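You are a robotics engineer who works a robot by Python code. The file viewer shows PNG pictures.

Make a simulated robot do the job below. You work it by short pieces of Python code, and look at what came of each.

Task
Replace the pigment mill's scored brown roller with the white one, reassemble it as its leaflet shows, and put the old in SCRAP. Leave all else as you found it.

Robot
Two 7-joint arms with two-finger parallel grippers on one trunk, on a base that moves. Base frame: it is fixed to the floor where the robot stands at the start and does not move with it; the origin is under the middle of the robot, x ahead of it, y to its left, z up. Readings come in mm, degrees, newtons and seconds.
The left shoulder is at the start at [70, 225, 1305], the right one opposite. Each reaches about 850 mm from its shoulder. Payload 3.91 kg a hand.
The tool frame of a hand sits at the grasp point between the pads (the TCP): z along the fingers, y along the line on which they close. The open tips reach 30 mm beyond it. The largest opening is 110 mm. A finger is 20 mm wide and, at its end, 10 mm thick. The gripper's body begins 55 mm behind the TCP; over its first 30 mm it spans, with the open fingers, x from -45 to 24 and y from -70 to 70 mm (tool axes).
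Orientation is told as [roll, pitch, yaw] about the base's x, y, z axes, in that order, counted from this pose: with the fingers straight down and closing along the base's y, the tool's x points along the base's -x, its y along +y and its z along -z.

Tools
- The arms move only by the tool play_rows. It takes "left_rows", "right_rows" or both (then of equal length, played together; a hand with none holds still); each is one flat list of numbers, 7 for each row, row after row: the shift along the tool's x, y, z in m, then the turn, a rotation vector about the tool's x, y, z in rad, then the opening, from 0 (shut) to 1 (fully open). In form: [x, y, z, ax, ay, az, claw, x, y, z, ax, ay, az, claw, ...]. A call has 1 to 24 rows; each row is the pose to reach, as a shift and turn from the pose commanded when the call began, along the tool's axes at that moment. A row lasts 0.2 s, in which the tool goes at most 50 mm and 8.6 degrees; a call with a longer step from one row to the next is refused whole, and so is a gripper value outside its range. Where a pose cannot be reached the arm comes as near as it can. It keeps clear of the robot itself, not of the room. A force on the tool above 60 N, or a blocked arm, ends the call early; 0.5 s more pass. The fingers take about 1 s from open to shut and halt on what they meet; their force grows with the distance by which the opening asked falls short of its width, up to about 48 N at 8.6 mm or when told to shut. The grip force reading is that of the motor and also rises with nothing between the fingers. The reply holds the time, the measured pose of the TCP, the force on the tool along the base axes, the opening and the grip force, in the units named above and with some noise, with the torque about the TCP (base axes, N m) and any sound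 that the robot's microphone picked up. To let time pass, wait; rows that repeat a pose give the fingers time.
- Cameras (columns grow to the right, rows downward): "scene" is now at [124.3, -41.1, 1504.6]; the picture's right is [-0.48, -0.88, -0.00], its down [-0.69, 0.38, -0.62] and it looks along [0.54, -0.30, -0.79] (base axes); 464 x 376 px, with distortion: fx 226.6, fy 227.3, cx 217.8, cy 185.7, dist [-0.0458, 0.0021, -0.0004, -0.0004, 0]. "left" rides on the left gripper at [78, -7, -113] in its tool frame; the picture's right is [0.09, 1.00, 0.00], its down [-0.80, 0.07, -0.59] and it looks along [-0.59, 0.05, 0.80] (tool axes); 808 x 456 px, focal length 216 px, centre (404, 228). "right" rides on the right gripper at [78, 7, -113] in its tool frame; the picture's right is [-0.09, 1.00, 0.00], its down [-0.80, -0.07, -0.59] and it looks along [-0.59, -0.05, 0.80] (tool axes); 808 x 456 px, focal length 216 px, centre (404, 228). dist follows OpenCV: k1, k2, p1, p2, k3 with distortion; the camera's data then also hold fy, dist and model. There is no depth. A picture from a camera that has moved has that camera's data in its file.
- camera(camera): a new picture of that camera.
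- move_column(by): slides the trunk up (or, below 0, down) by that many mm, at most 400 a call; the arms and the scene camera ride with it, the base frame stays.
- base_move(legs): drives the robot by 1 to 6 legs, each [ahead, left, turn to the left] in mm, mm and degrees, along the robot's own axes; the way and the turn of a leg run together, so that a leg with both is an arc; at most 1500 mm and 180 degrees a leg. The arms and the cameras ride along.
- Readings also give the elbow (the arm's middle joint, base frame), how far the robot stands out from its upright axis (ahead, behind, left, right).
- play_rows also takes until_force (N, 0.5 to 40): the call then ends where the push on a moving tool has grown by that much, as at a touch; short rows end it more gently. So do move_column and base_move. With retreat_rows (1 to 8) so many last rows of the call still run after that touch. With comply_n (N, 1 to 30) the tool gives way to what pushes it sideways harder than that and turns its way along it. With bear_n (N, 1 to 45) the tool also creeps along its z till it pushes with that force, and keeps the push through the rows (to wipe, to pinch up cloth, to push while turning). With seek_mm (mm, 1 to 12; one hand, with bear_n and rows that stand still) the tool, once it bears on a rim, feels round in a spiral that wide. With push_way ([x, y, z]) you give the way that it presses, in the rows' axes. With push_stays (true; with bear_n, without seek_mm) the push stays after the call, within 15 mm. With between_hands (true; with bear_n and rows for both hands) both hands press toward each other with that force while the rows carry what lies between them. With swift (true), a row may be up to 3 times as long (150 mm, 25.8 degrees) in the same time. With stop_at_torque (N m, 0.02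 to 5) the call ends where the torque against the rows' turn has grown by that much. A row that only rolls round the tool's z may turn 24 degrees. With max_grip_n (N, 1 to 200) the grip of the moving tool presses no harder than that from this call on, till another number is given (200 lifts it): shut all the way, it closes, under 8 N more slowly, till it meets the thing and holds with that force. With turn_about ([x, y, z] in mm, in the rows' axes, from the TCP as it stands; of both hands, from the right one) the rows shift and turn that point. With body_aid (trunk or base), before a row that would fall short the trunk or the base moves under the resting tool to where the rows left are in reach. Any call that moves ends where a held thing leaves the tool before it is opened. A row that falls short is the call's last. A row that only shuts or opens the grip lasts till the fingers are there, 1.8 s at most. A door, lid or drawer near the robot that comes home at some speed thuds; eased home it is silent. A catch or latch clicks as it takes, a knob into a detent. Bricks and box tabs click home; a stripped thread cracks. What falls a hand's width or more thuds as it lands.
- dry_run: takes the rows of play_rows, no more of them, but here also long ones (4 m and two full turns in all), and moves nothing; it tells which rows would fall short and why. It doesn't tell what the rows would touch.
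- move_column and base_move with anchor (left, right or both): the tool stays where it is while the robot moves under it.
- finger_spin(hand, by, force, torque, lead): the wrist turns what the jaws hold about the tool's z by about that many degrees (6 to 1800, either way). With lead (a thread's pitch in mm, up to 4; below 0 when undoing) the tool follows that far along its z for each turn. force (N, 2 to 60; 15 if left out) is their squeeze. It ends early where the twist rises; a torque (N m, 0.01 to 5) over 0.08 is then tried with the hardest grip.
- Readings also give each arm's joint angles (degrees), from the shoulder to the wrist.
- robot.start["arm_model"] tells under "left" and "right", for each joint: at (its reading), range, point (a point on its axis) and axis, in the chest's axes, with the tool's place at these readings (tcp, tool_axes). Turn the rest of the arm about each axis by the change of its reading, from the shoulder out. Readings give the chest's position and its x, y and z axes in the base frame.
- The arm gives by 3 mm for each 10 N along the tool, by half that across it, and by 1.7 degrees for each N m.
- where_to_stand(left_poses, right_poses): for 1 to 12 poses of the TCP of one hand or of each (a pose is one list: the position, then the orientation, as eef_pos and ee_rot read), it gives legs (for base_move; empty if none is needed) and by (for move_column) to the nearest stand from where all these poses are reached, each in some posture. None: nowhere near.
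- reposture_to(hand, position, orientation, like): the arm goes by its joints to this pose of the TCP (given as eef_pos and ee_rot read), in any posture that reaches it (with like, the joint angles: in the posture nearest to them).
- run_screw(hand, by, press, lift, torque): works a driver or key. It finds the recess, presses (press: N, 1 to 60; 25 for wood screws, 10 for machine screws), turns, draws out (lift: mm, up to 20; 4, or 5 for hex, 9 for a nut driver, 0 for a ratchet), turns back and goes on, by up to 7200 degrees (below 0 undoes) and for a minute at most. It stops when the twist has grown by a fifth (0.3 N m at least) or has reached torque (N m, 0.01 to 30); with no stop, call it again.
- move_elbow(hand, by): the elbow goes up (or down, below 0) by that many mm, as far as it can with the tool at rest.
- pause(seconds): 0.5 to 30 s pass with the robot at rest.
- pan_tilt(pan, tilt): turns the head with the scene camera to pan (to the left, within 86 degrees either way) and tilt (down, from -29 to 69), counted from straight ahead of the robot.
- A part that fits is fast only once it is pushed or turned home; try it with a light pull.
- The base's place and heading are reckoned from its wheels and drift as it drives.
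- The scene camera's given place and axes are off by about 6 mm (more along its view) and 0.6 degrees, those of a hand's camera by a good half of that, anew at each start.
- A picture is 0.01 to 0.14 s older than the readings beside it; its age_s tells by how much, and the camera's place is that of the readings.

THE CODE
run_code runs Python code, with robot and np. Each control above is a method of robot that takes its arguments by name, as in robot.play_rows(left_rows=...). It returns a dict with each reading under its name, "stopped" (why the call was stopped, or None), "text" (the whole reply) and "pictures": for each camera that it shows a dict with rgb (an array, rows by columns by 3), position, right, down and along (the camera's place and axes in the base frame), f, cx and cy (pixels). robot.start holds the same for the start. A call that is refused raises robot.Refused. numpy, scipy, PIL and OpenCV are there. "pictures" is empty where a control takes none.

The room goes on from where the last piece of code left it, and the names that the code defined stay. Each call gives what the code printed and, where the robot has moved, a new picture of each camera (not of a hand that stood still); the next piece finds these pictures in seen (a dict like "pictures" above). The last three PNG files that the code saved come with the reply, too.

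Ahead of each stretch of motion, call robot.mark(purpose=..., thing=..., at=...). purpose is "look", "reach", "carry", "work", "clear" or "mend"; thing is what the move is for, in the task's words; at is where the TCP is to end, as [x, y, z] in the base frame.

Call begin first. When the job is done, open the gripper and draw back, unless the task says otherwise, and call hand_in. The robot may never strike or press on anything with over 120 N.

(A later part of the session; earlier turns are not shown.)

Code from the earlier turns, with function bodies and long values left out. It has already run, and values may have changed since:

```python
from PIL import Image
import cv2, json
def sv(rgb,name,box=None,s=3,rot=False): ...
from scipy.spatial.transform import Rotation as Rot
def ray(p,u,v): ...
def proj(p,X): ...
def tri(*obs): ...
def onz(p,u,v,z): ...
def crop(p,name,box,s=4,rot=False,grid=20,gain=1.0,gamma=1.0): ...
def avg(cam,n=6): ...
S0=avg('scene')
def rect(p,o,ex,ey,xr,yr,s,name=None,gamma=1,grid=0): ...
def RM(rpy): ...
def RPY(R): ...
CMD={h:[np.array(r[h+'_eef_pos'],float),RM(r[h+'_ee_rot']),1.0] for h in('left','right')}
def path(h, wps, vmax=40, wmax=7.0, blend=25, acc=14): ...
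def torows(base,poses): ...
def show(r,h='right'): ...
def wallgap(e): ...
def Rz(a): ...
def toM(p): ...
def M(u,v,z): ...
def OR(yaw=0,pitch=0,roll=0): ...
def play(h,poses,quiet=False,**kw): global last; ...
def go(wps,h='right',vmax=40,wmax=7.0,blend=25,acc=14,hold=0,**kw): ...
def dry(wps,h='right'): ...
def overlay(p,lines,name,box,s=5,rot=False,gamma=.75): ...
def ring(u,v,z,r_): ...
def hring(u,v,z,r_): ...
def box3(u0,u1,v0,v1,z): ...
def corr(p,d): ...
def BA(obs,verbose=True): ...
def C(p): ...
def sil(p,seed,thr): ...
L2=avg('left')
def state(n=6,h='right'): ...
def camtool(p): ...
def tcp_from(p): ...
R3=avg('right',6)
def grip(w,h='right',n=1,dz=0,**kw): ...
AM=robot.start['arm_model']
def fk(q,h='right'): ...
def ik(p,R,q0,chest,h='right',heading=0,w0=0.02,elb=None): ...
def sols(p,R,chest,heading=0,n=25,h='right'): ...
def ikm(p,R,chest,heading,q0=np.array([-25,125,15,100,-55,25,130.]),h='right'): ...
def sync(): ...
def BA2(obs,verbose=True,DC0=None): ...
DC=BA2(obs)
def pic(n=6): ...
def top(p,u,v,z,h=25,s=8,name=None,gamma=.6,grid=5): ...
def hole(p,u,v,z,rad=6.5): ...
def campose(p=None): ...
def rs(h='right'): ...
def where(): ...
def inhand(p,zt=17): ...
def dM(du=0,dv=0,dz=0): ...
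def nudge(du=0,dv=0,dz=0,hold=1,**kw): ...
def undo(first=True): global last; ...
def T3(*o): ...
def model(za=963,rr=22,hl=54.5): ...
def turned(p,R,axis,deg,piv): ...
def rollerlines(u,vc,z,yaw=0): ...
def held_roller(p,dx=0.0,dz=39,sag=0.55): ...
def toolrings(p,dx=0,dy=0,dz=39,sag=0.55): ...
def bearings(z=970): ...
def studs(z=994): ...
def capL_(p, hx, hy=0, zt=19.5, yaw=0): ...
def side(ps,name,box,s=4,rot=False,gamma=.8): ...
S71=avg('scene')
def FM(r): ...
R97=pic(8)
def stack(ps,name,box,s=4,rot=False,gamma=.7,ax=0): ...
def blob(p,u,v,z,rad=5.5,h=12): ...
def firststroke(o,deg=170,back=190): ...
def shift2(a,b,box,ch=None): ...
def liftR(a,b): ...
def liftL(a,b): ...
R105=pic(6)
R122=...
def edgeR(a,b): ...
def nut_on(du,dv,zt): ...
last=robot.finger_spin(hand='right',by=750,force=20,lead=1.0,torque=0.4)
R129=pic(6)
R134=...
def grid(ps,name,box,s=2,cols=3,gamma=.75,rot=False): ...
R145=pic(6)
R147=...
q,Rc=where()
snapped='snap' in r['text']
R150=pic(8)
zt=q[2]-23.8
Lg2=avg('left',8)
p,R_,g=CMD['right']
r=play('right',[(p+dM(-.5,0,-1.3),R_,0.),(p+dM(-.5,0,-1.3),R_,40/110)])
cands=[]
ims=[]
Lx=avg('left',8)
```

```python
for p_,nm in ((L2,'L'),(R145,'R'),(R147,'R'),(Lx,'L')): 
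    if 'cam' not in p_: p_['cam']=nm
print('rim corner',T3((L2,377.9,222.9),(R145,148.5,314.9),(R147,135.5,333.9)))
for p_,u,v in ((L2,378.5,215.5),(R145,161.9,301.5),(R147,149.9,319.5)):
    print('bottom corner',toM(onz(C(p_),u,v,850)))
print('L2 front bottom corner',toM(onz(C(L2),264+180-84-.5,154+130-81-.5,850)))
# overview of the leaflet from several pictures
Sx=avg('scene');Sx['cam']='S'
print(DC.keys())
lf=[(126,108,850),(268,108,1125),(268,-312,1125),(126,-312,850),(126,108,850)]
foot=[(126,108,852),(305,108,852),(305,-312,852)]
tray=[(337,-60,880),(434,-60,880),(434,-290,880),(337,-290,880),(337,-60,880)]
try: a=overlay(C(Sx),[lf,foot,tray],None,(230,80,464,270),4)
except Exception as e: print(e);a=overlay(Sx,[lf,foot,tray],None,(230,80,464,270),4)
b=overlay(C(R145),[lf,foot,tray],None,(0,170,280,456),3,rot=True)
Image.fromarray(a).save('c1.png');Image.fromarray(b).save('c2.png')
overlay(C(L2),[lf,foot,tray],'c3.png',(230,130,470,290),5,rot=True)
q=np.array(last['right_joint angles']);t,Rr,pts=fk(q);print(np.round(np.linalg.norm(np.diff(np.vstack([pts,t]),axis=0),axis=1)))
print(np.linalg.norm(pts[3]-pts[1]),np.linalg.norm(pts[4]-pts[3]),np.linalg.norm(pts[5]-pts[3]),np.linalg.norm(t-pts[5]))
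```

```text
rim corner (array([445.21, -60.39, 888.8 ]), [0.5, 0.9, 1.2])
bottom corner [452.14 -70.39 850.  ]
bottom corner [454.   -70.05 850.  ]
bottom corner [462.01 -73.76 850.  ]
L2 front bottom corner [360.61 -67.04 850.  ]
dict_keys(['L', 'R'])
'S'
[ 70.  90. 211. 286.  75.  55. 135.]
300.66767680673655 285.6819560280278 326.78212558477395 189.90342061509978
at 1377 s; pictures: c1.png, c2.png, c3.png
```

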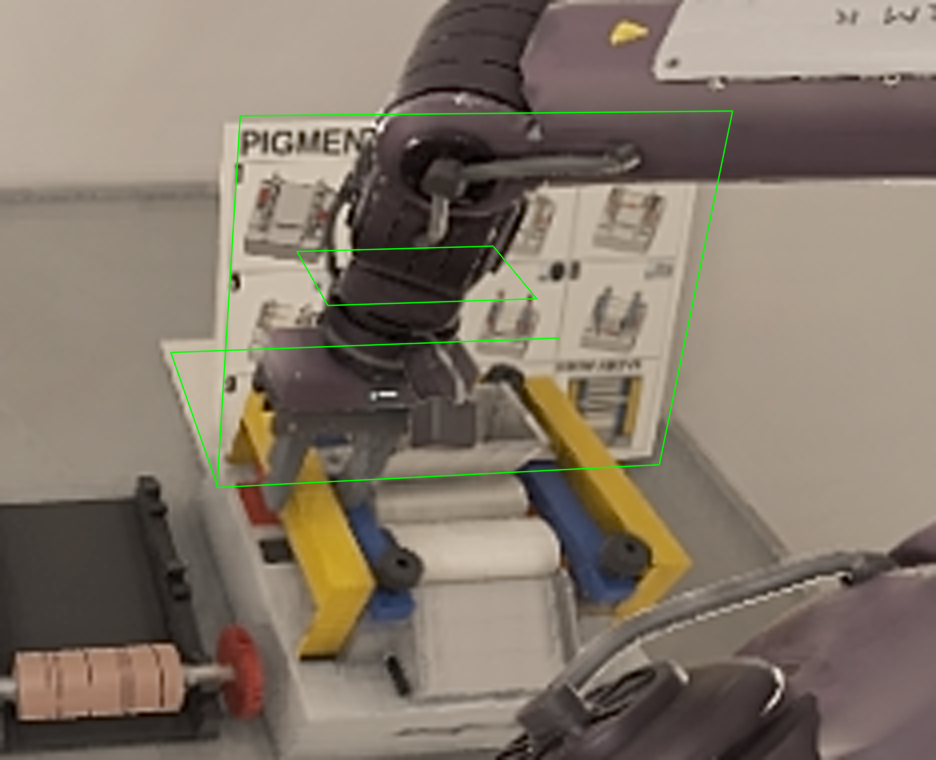

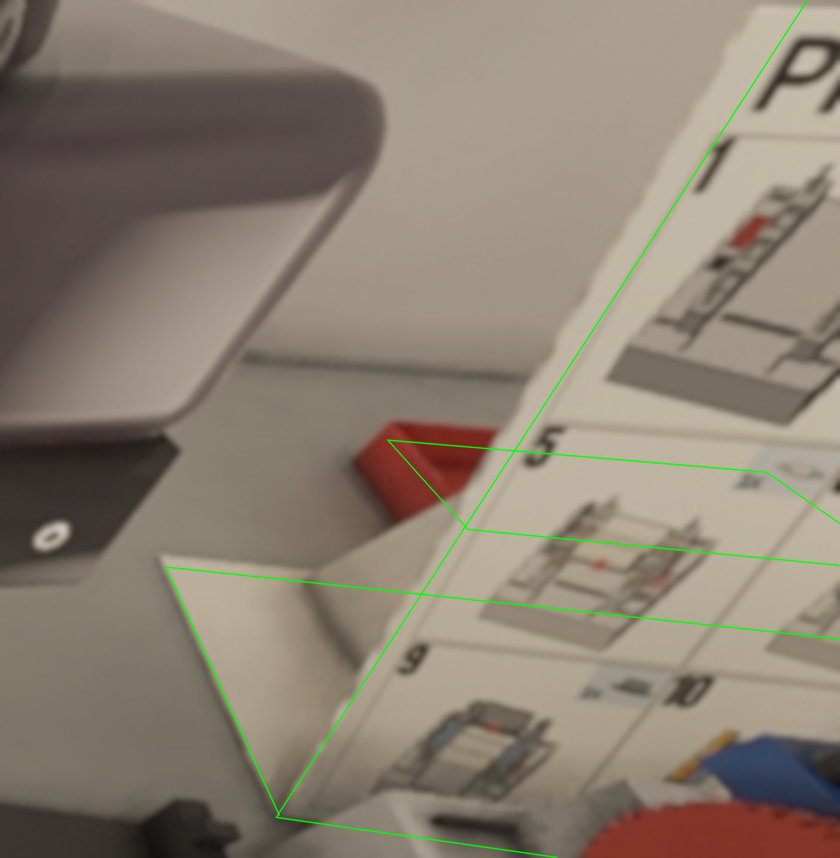

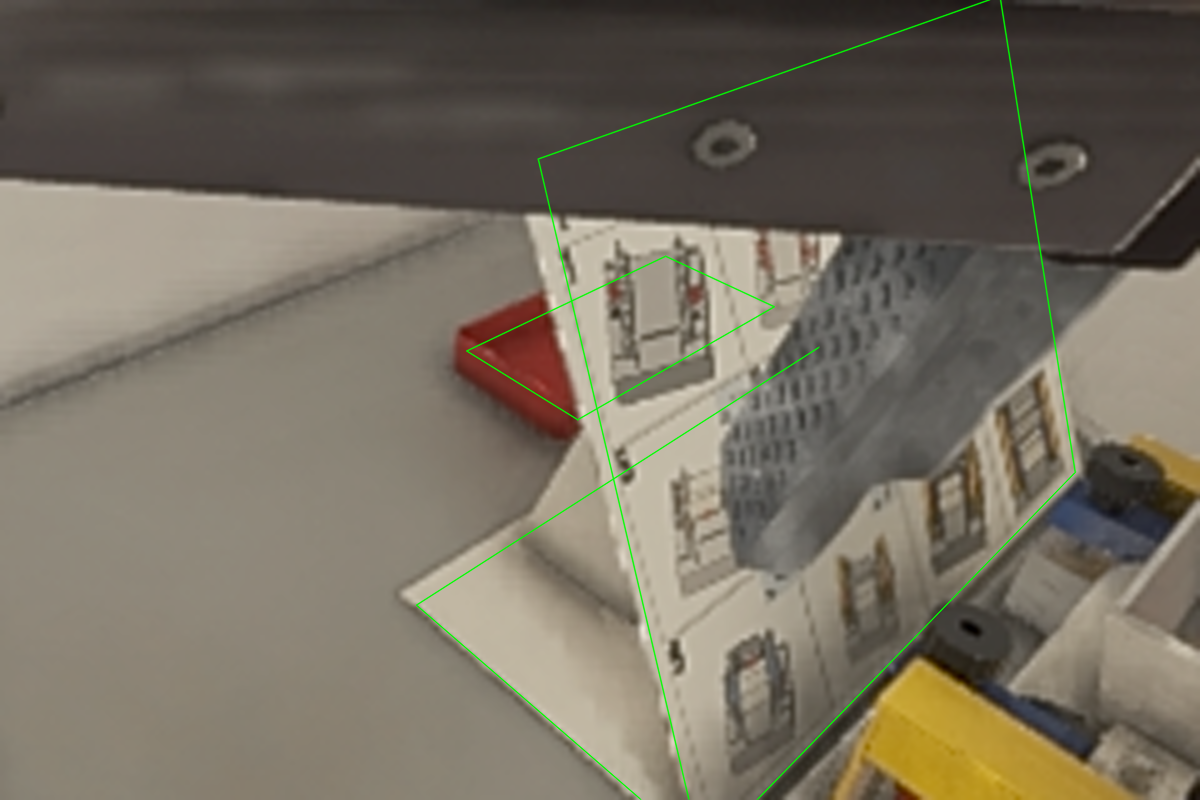

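```python
def ask(p,R,h='right'):
    pose=[float(x) for x in list(p)+list(RPY(R))]
    try:
        r=robot.where_to_stand(**{h+'_poses':[pose]});print(h,toM(p).round(),RPY(R).round(),'->',r['text'].replace('\n',' | '))
    except Exception as e: print(e)
for h in ('right','left'):
    ask(M(404,-185,900),OR(90),h)
    ask(M(404,-185,900),OR(270),h)
    ask(M(404,-85,925),OR(0),h)
grid([R129,R134,R105,R122],'c1.png',(360,0,808,330),2,cols=2,gamma=.6)
crop(S71,'c2.png',(190,270,330,376),9,gamma=.7)
crop(S0,'c3.png',(130,210,380,340),6,gamma=.7)
```

```text
right [ 404. -185.  900.] [ 0.  0. 80.] -> legs: None | by: None
right [ 404. -185.  900.] [   0.    0. -100.] -> legs: None | by: None
right [404. -85. 925.] [  0.   0. -10.] -> legs: [[-75.0, -300.0, 0.0], [0.0, 0.0, 30.0]] | by: -100.0
left [ 404. -185.  900.] [ 0.  0. 80.] -> legs: None | by: None
left [ 404. -185.  900.] [   0.    0. -100.] -> legs: None | by: None
left [404. -85. 925.] [  0.   0. -10.] -> legs: None | by: None
at 1377 s; pictures: scene, c1.png, c2.png, c3.png
```

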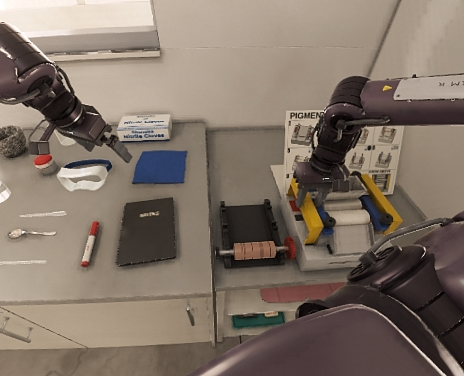

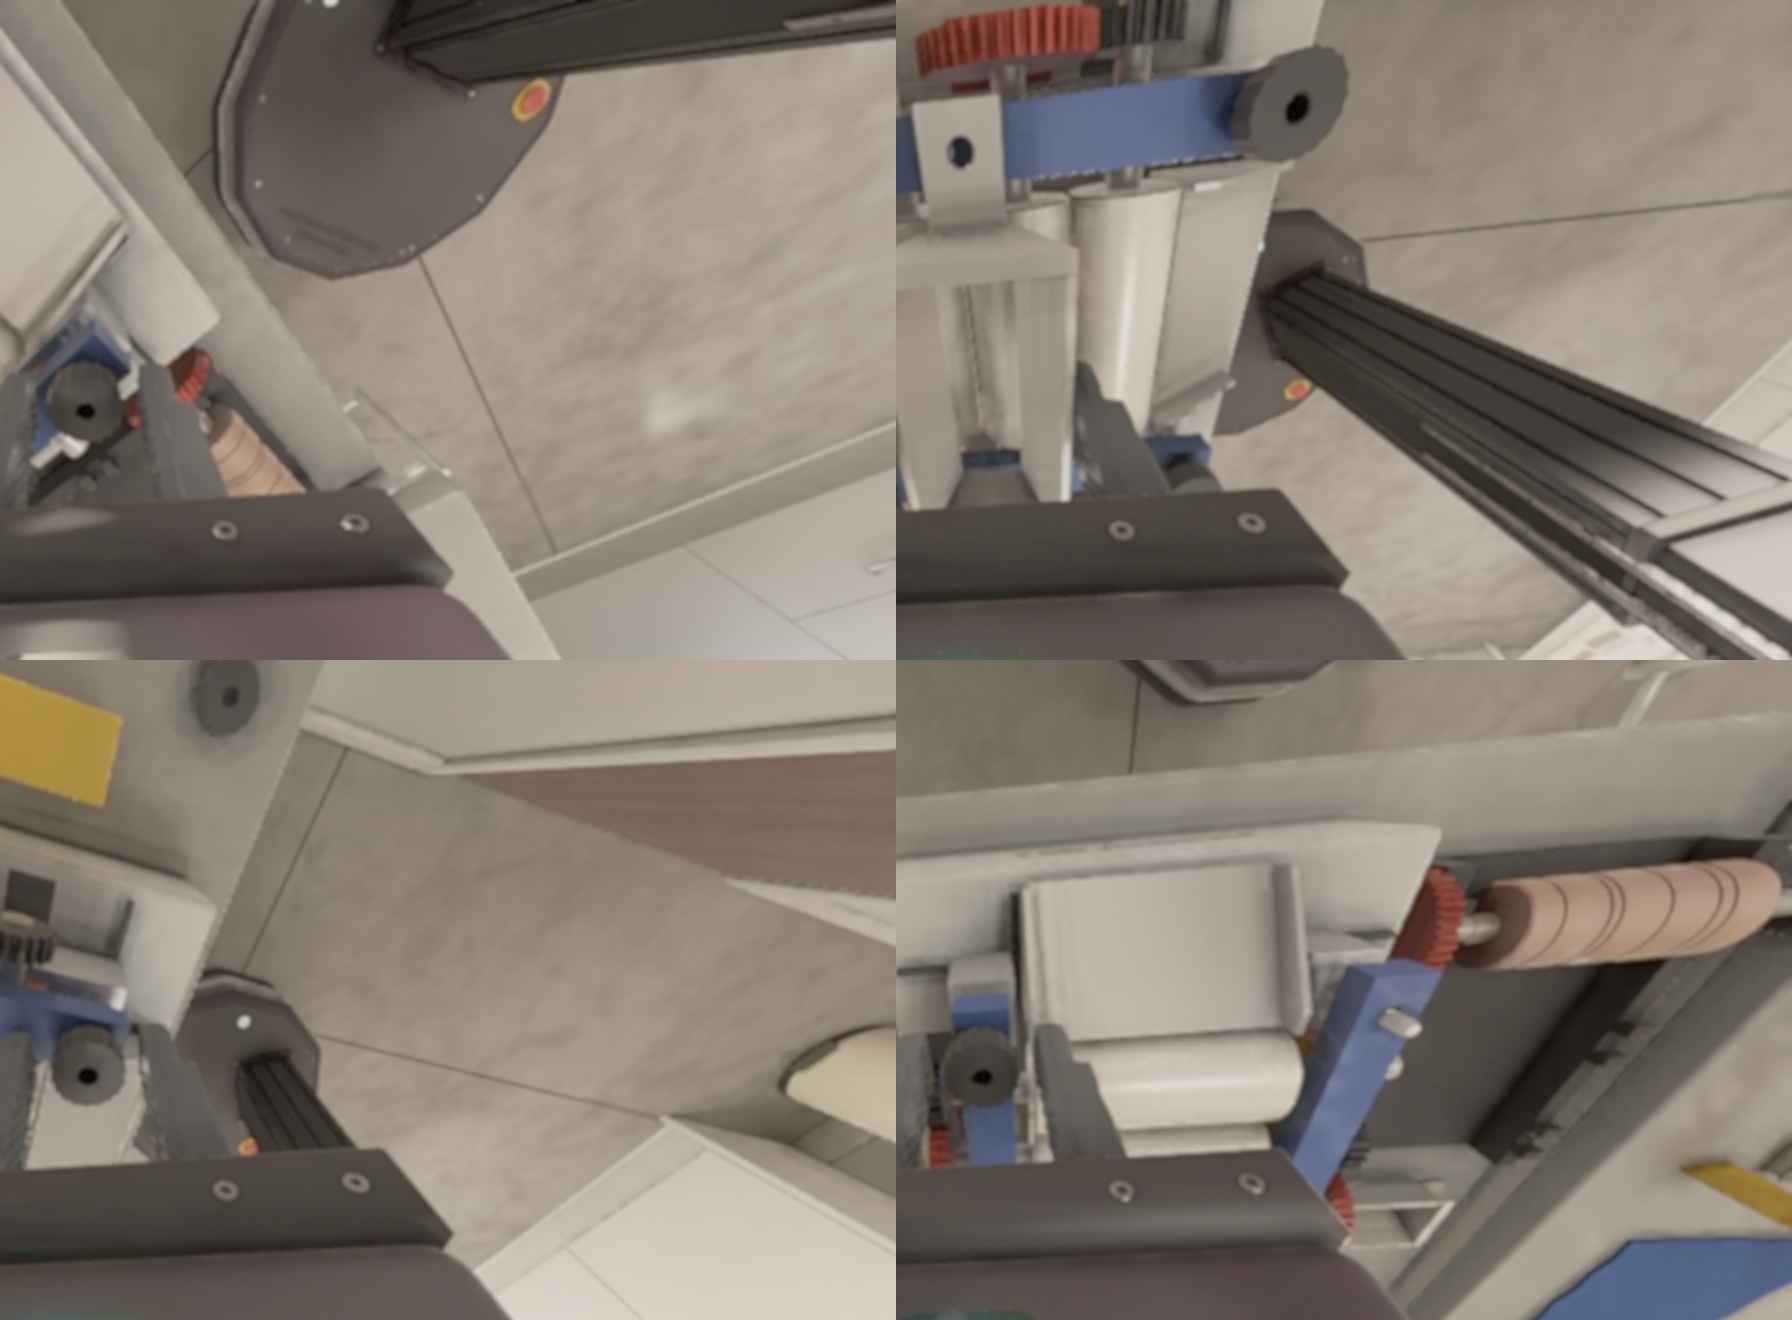

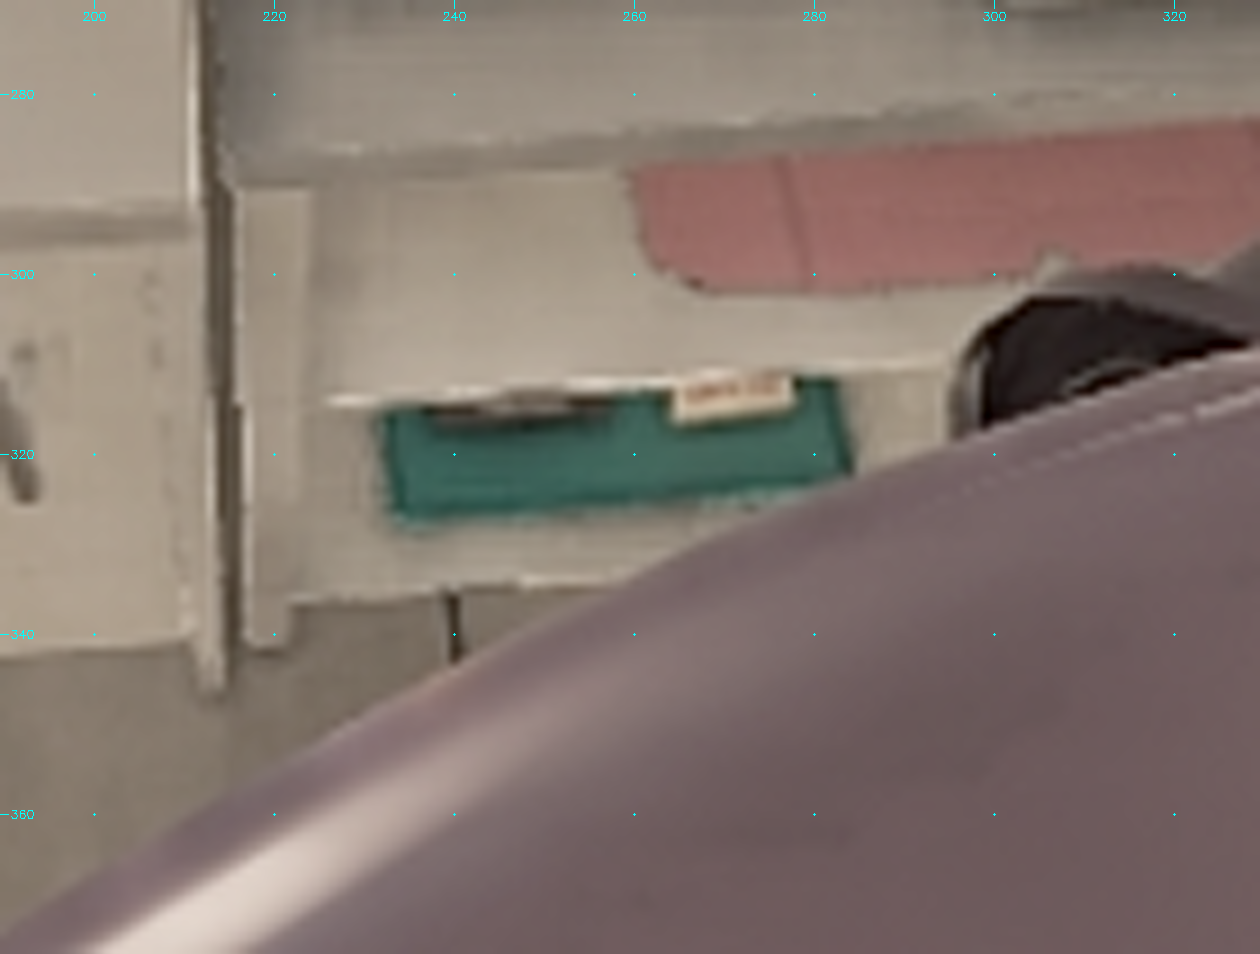

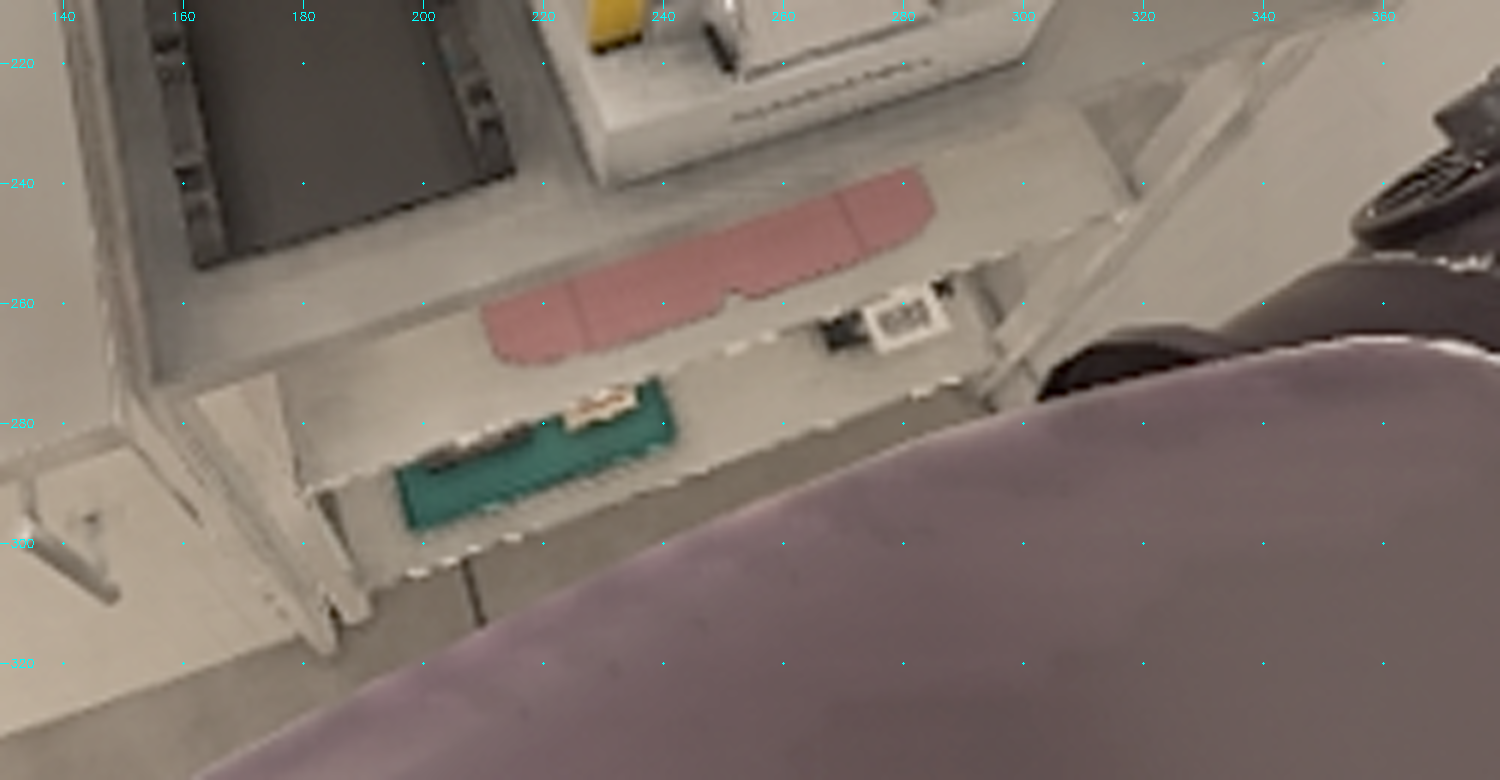

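```python
X,e=tri((S0,229.5,277),(S71,271,313.5));print(toM(X),e)
for nm,a,b in (('bottom shelf left front',(190,308),(222,336.5)),('mid shelf left front',(181,291),(226,314)),('leg foot',(188,313),(219,341.5))):
    X2,e=tri((S0,*a),(S71,*b));print(nm,toM(X2),e)
out=[]
for k in [k for k,v in globals().items() if isinstance(v,dict) and 'rgb' in v and k[0] in 'RLS']:
    p_=globals()[k]
    cm=toM(p_['position'])
    if cm[0]<-200: out.append((k,cm.round().tolist(),proj(p_,[X]).round().tolist()))
print(out)
```

```text
[-41.77  64.76 125.9 ] [0.6, 0.6]
bottom shelf left front [-116.77  331.89   53.1 ] [1.2, 1.2]
mid shelf left front [-137.79  325.17  538.2 ] [0.0, 0.0]
leg foot [-138.77  349.19   54.  ] [1.3, 1.3]
[('S0', [-396.0, 255.0, 1505.0], [[230.0, 277.0]]), ('R0', [-227.0, -27.0, 1260.0], [[419.0, 119.0]]), ('S1', [-408.0, 344.0, 1522.0], [[322.0, 418.0]]), ('S2', [-408.0, 219.0, 1519.0], [[190.0, 330.0]]), ('S3', [-481.0, 373.0, 1530.0], [[356.0, 649.0]]), ('S4', [-391.0, 249.0, 1514.0], [[225.0, 310.0]]), ('S5', [-390.0, 249.0, 1514.0], [[225.0, 310.0]]), ('S6', [-378.0, 369.0, 1445.0], [[271.0, 313.0]]), ('S7', [-378.0, 371.0, 1450.0], [[271.0, 313.0]]), ('S8', [-379.0, 370.0, 1449.0], [[271.0, 313.0]]), ('S9', [-380.0, 369.0, 1449.0], [[271.0, 313.0]]), ('S71', [-380.0, 370.0, 1450.0], [[271.0, 313.0]]), ('S97', [-380.0, 371.0, 1451.0], [[271.0, 313.0]]), ('Sx', [-379.0, 371.0, 1451.0], [[271.0, 313.0]])]
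at 1377 s; pictures: none, as the robot has not moved
```

```python
print('estop',T3((R129,360+532/2,100/2),(R134,360+(1297-896)/2,390/2),(R105,360+248/2,(1148-660)/2)))
print('led',T3((R129,360+330/2,0.5),(R105,360+244/2,(1022-660)/2)))
bp=np.array([25.9,79.4,0]);print('base M',toM(bp))
def toRob(p): return Rz(18).T@(np.array(p)-bp)
X,e=tri((C(R129),360+532/2,50),(C(R134),360+(1297-896)/2,195),(C(R105),360+124,244));print(toRob(X))
zb=X[2]-8
ims=[]
for p_ in (R129,R105,R97):
    ims.append(rect(C(p_),bp+[0,0,zb],-Rz(18)[:,1],-Rz(18)[:,0],(-330,330),(-330,330),1,None,gamma=.6,grid=50))
Image.fromarray(np.hstack(ims)).save('c1.png')
# arm overlay in the scene camera
def armpts(r,h='right'):
    Rc=np.array(r['chest axes']).T;ch=np.array(r['chest position'])
    t,Rr,pts=fk(np.array(r[h+'_joint angles']),h)
    return np.vstack([pts,t])@Rc.T+ch
P=armpts(last);print(np.round([toM(p) for p in P]))
a=cv2.resize(Sx['rgb'],None,fx=3,fy=3,interpolation=cv2.INTER_CUBIC)
for i,j,rad in ((3,4,45),(4,5,45),(5,7,42)):
    for s in np.linspace(0,1 if j<7 else .5,5):
        c=P[i]+(P[j]-P[i])*s;d=c-Sx['position'];d/=np.linalg.norm(d);e1=np.cross(d,[0,0,1]);e1/=np.linalg.norm(e1);e2=np.cross(d,e1)
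        uv=proj(Sx,[c+rad*(np.cos(t)*e1+np.sin(t)*e2) for t in np.linspace(0,2*np.pi,30)])
        cv2.polylines(a,[np.round((uv+.5)*3).astype(np.int32)],False,(0,255,0),1,cv2.LINE_AA)
Image.fromarray(a[100:800,700:]).resize((1384,1400)).save('c2.png')
```

```text
estop (array([-657.51,  468.48,  279.2 ]), [2.7, 0.9, 2.0])
led (array([-489.73,  152.06,  261.5 ]), [2.2, 2.2])
base M [-514.35  356.08    0.  ]
[-72.33 167.02 279.2 ]
[[-379.  250. 1242.]
 [-346.  188. 1242.]
 [-320.  116. 1289.]
 [-241.  -47. 1397.]
 [ -37.  119. 1286.]
 [ -15.  103. 1216.]
 [ -15.  104. 1161.]
 [ -14.  105. 1026.]]
at 1377 s; pictures: c1.png, c2.png
```

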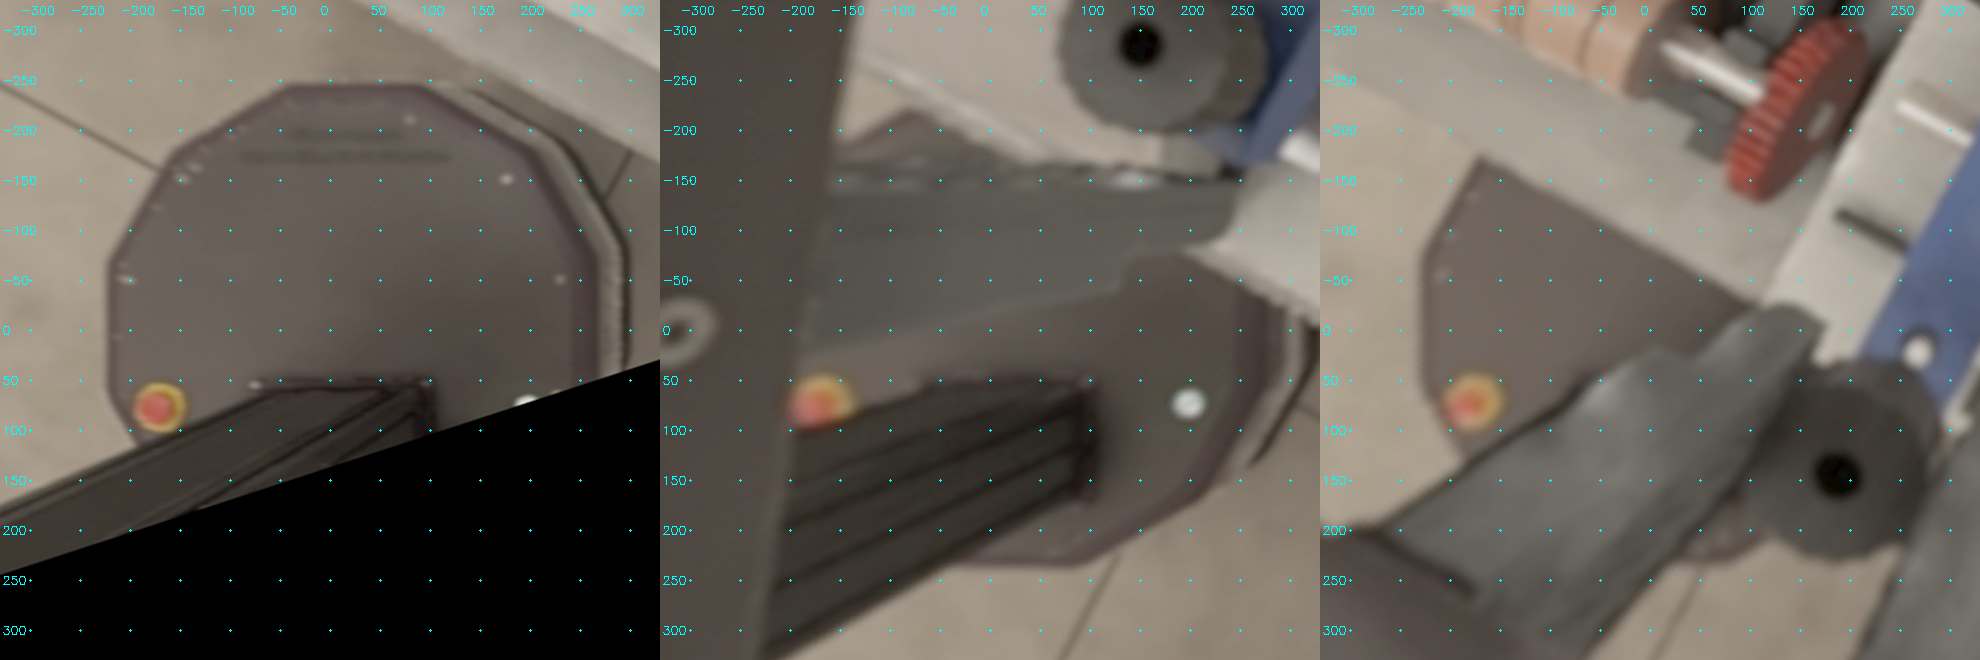

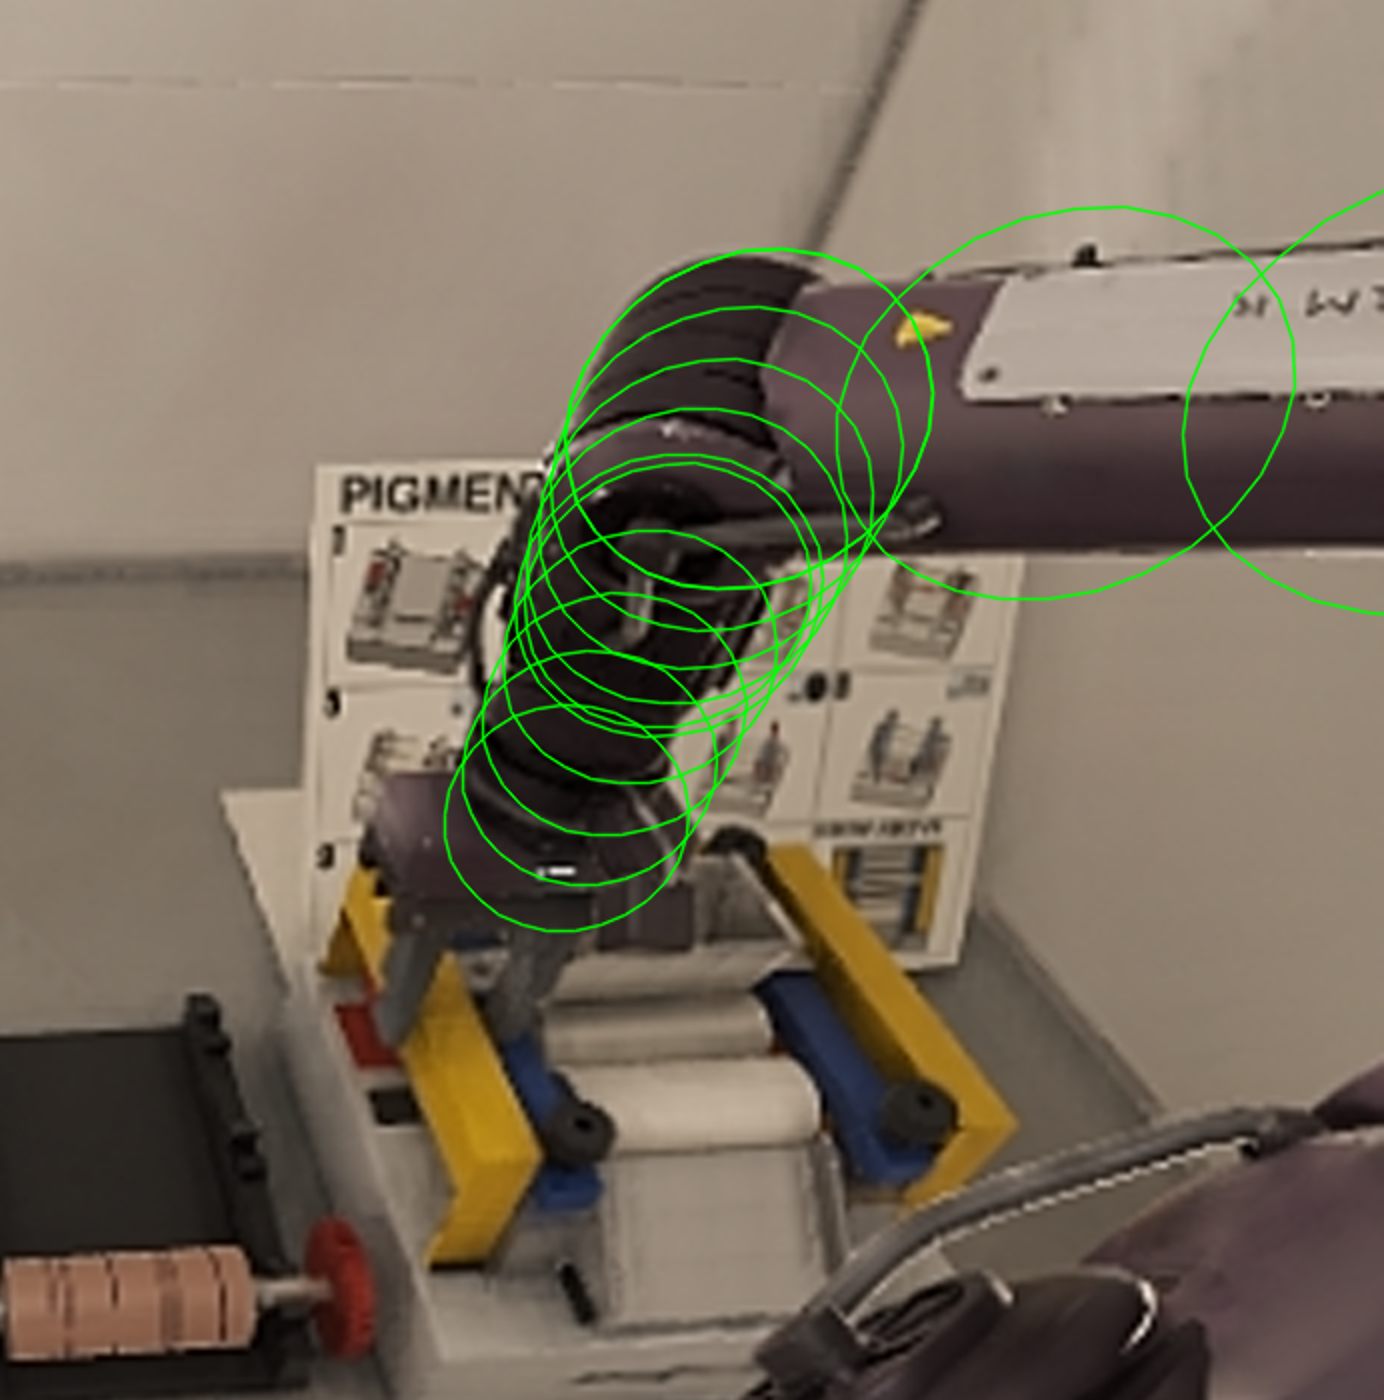

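```python
from scipy.optimize import minimize
rg=np.array(AM['right']['range'])
def leafdist(P):
    # P: n x 3 in mill coordinates; distance to the leaflet's sheet
    a=np.array([126,850.]);b=np.array([277,1120.]);d=b-a
    s=np.clip(((P[:,[0,2]]-a)@d)/(d@d),0,1);c=a+s[:,None]*d
    dv=np.maximum(0,np.maximum(P[:,1]-120,-315-P[:,1]))
    return np.sqrt(((P[:,[0,2]]-c)**2).sum(1)+dv**2)
def armM(q,b):
    # b=(u,v,heading in mill frame,z)
    t,Rr,pts=fk(q);Rc=Rz(b[2]);o=np.array([b[0],b[1],b[3]])
    return Rc@t+o,Rc@Rr,pts@Rc.T+o
def clear(t,Rr,pts):
    out=[]
    for i,j,r0,r1 in ((1,3,55,55),(3,4,45,36),(4,5,42,42)):
        s=np.linspace(0,1,14)[:,None];out.append((leafdist(pts[i]+(pts[j]-pts[i])*s)-(r0+(r1-r0)*s[:,0])).min())
    s=np.linspace(85,190,5)[:,None];out.append((leafdist(t-Rr[:,2]*s)-42).min())
    box=np.array([[x,y,z] for x in(-45,30) for y in(-72,72) for z in(-55,-120)]+[[95,y,z] for y in (-15,30) for z in(-95,-135)])
    out.append(leafdist(t+box@Rr.T).min())
    return np.array(out)
def ORm(yaw,fwd=0,side=0):
    return Rot.from_euler('y',-fwd,degrees=True).as_matrix()@Rot.from_euler('x',side,degrees=True).as_matrix()@RM([0,0,yaw])
def best(axis_pt,off,yaw,umax=-420,vmin=-70,q0=None,h0=50,tilt=True,side=False):
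    def unpack(x): return x[:7],(x[7]*10,x[8]*10,x[9],x[10]*10),x[11],x[12],x[13]
    def eq(x):
        q,b,fw,sd,c=unpack(x);t,Rr,pts=armM(q,b);Rt=ORm(yaw,fw,sd)
        return np.r_[(t-(np.array(axis_pt)-Rt[:,2]*off))/10,Rot.from_matrix(Rr@Rt.T).as_rotvec()*30]
    def iq(x):
        q,b,fw,sd,c=unpack(x);t,Rr,pts=armM(q,b);return np.r_[(clear(t,Rr,pts)-c)/10,(pts[3][1]+365-70-c)/10]
    bd=[(rg[i,0]+6,rg[i,1]-6) for i in range(7)];bd[3]=(14,138)
    bd+=[(-60,umax/10),(vmin/10,40),(0,100),(100,144),(-25,25) if tilt else (0,0),(-35,35) if side else (0,0),(-100,100)]
    x0=np.r_[q0 if q0 is not None else [0,120,-40,30,-50,40,0],umax/10,0,h0,130,0,0,0]
    s=minimize(lambda x:-x[13],x0,method='SLSQP',bounds=bd,constraints=[dict(type='eq',fun=eq),dict(type='ineq',fun=iq)],options=dict(maxiter=150))
    q,b,fw,sd,c=unpack(s.x);t,Rr,pts=armM(q,b)
    print('ok' if s.success else 'FAIL',np.abs(eq(s.x)).max().round(2),'clear',clear(t,Rr,pts).round(),'base',np.round(b),'tilt',round(fw),round(sd),'q',q.round(),'elbow',pts[3].round())
    return s
for yaw in (90,270):
    for um in (-420,-435):
        print('body',yaw,um,end=' ');best((404,-185,879),20,yaw,um,q0=[0,120,-40,30,-50,40,30 if yaw==90 else -140])
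for um in (-420,-435):
    print('gear',um,end=' ');best((404,-85,884),39,0,um,q0=[0,120,-40,30,-50,40,120])
```

```text
body 90 -420 FAIL 0.05 clear [179.  26.  44.  60.  86.] base [-420.  -70.   63. 1332.] tilt 8 0 q [ 37.  75. -65.  27. -58.  15.  18.] elbow [  91. -184. 1261.]
body 90 -435 ok 0.0 clear [182.  21.  35.  50.  83.] base [-435.  -70.   66. 1334.] tilt 11 0 q [ 26.  71. -39.  14. -60.   6.   3.] elbow [  77. -155. 1246.]
body 270 -420 FAIL 0.0 clear [165.  27.  54.  67.  89.] base [-420.  -70.   65. 1305.] tilt 6 0 q [  37.   77.  -62.   24.  -64.   17. -166.] elbow [  96. -172. 1245.]
body 270 -435 FAIL 0.0 clear [184.  21.  34.  52.  83.] base [-435.  -70.   65. 1324.] tilt 11 0 q [  29.   75.  -53.   24.  -57.   13. -166.] elbow [  77. -175. 1252.]
gear -420 ok 0.0 clear [172.  51.  66.  70.  51.] base [-420.  -70.   73. 1324.] tilt 4 0 q [ 40.  78. -69.  24. -65.  20. 112.] elbow [ 106. -105. 1269.]
gear -435 ok 0.0 clear [174.  47.  56.  58.  47.] base [-435.  -70.   73. 1317.] tilt 7 0 q [ 38.  74. -48.  14. -69.   4.  99.] elbow [  89.  -92. 1252.]
at 1377 s; pictures: none, as the robot has not moved
```

```python
import inspect
p=avg('scene')
from PIL import Image
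Image.fromarray(np.clip(p['rgb'],0,255).astype(np.uint8)).resize((464*3,376*3),Image.BICUBIC).save('c1.png')
q=avg('right')
Image.fromarray(np.clip(q['rgb'],0,255).astype(np.uint8)).resize((808*2,456*2),Image.BICUBIC).save('c2.png')
q=avg('left')
Image.fromarray(np.clip(q['rgb'],0,255).astype(np.uint8)).resize((808*2,456*2),Image.BICUBIC).save('c3.png')
print(last['text'])
```

```text
t: 1377.0
left_eef_pos: [649.1, 227.2, 1145.6]
left_ee_rot: [-0.1, -21.9, -36.7]
left_force: [0.3, 0.6, 0.0]
left_torque: [-0.02, 0.04, -0.02]
left_width: 110.0
left_grasp_force: 0.0
left_joint angles: [122.8, 0.3, -124.1, 60.0, -49.2, 41.0, 109.7]
left_elbow: [272.3, 377.9, 1396.3]
right_eef_pos: [477.1, -259.3, 1022.9]
right_ee_rot: [0.7, 0.2, -10.6]
right_force: [-1.0, -0.2, 1.2]
right_torque: [0.01, 0.01, 0.0]
right_width: 40.3
right_grasp_force: 0.0
right_joint angles: [13.9, 123.0, -27.4, 121.9, -62.8, 21.6, 143.8]
right_elbow: [221.9, -364.8, 1397.5]
right joints allow a turn about the tool's z of: [30.0, -320.0]
trunk travel left (down, up): [-737.0, 203.0]
robot x, y, heading: [25.9, 79.4, 18.0]
stands out: [705.0, 265.0, 289.0, 558.0]
chest position: [30.1, 74.6, 1241.5]
chest axes: [[0.951, 0.3093, -0.0036], [-0.3093, 0.951, 0.002], [0.004, -0.0008, 1.0]]
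head pan, tilt: [-31.9, 44.9]
at 1377 s; pictures: c1.png, c2.png, c3.png
```

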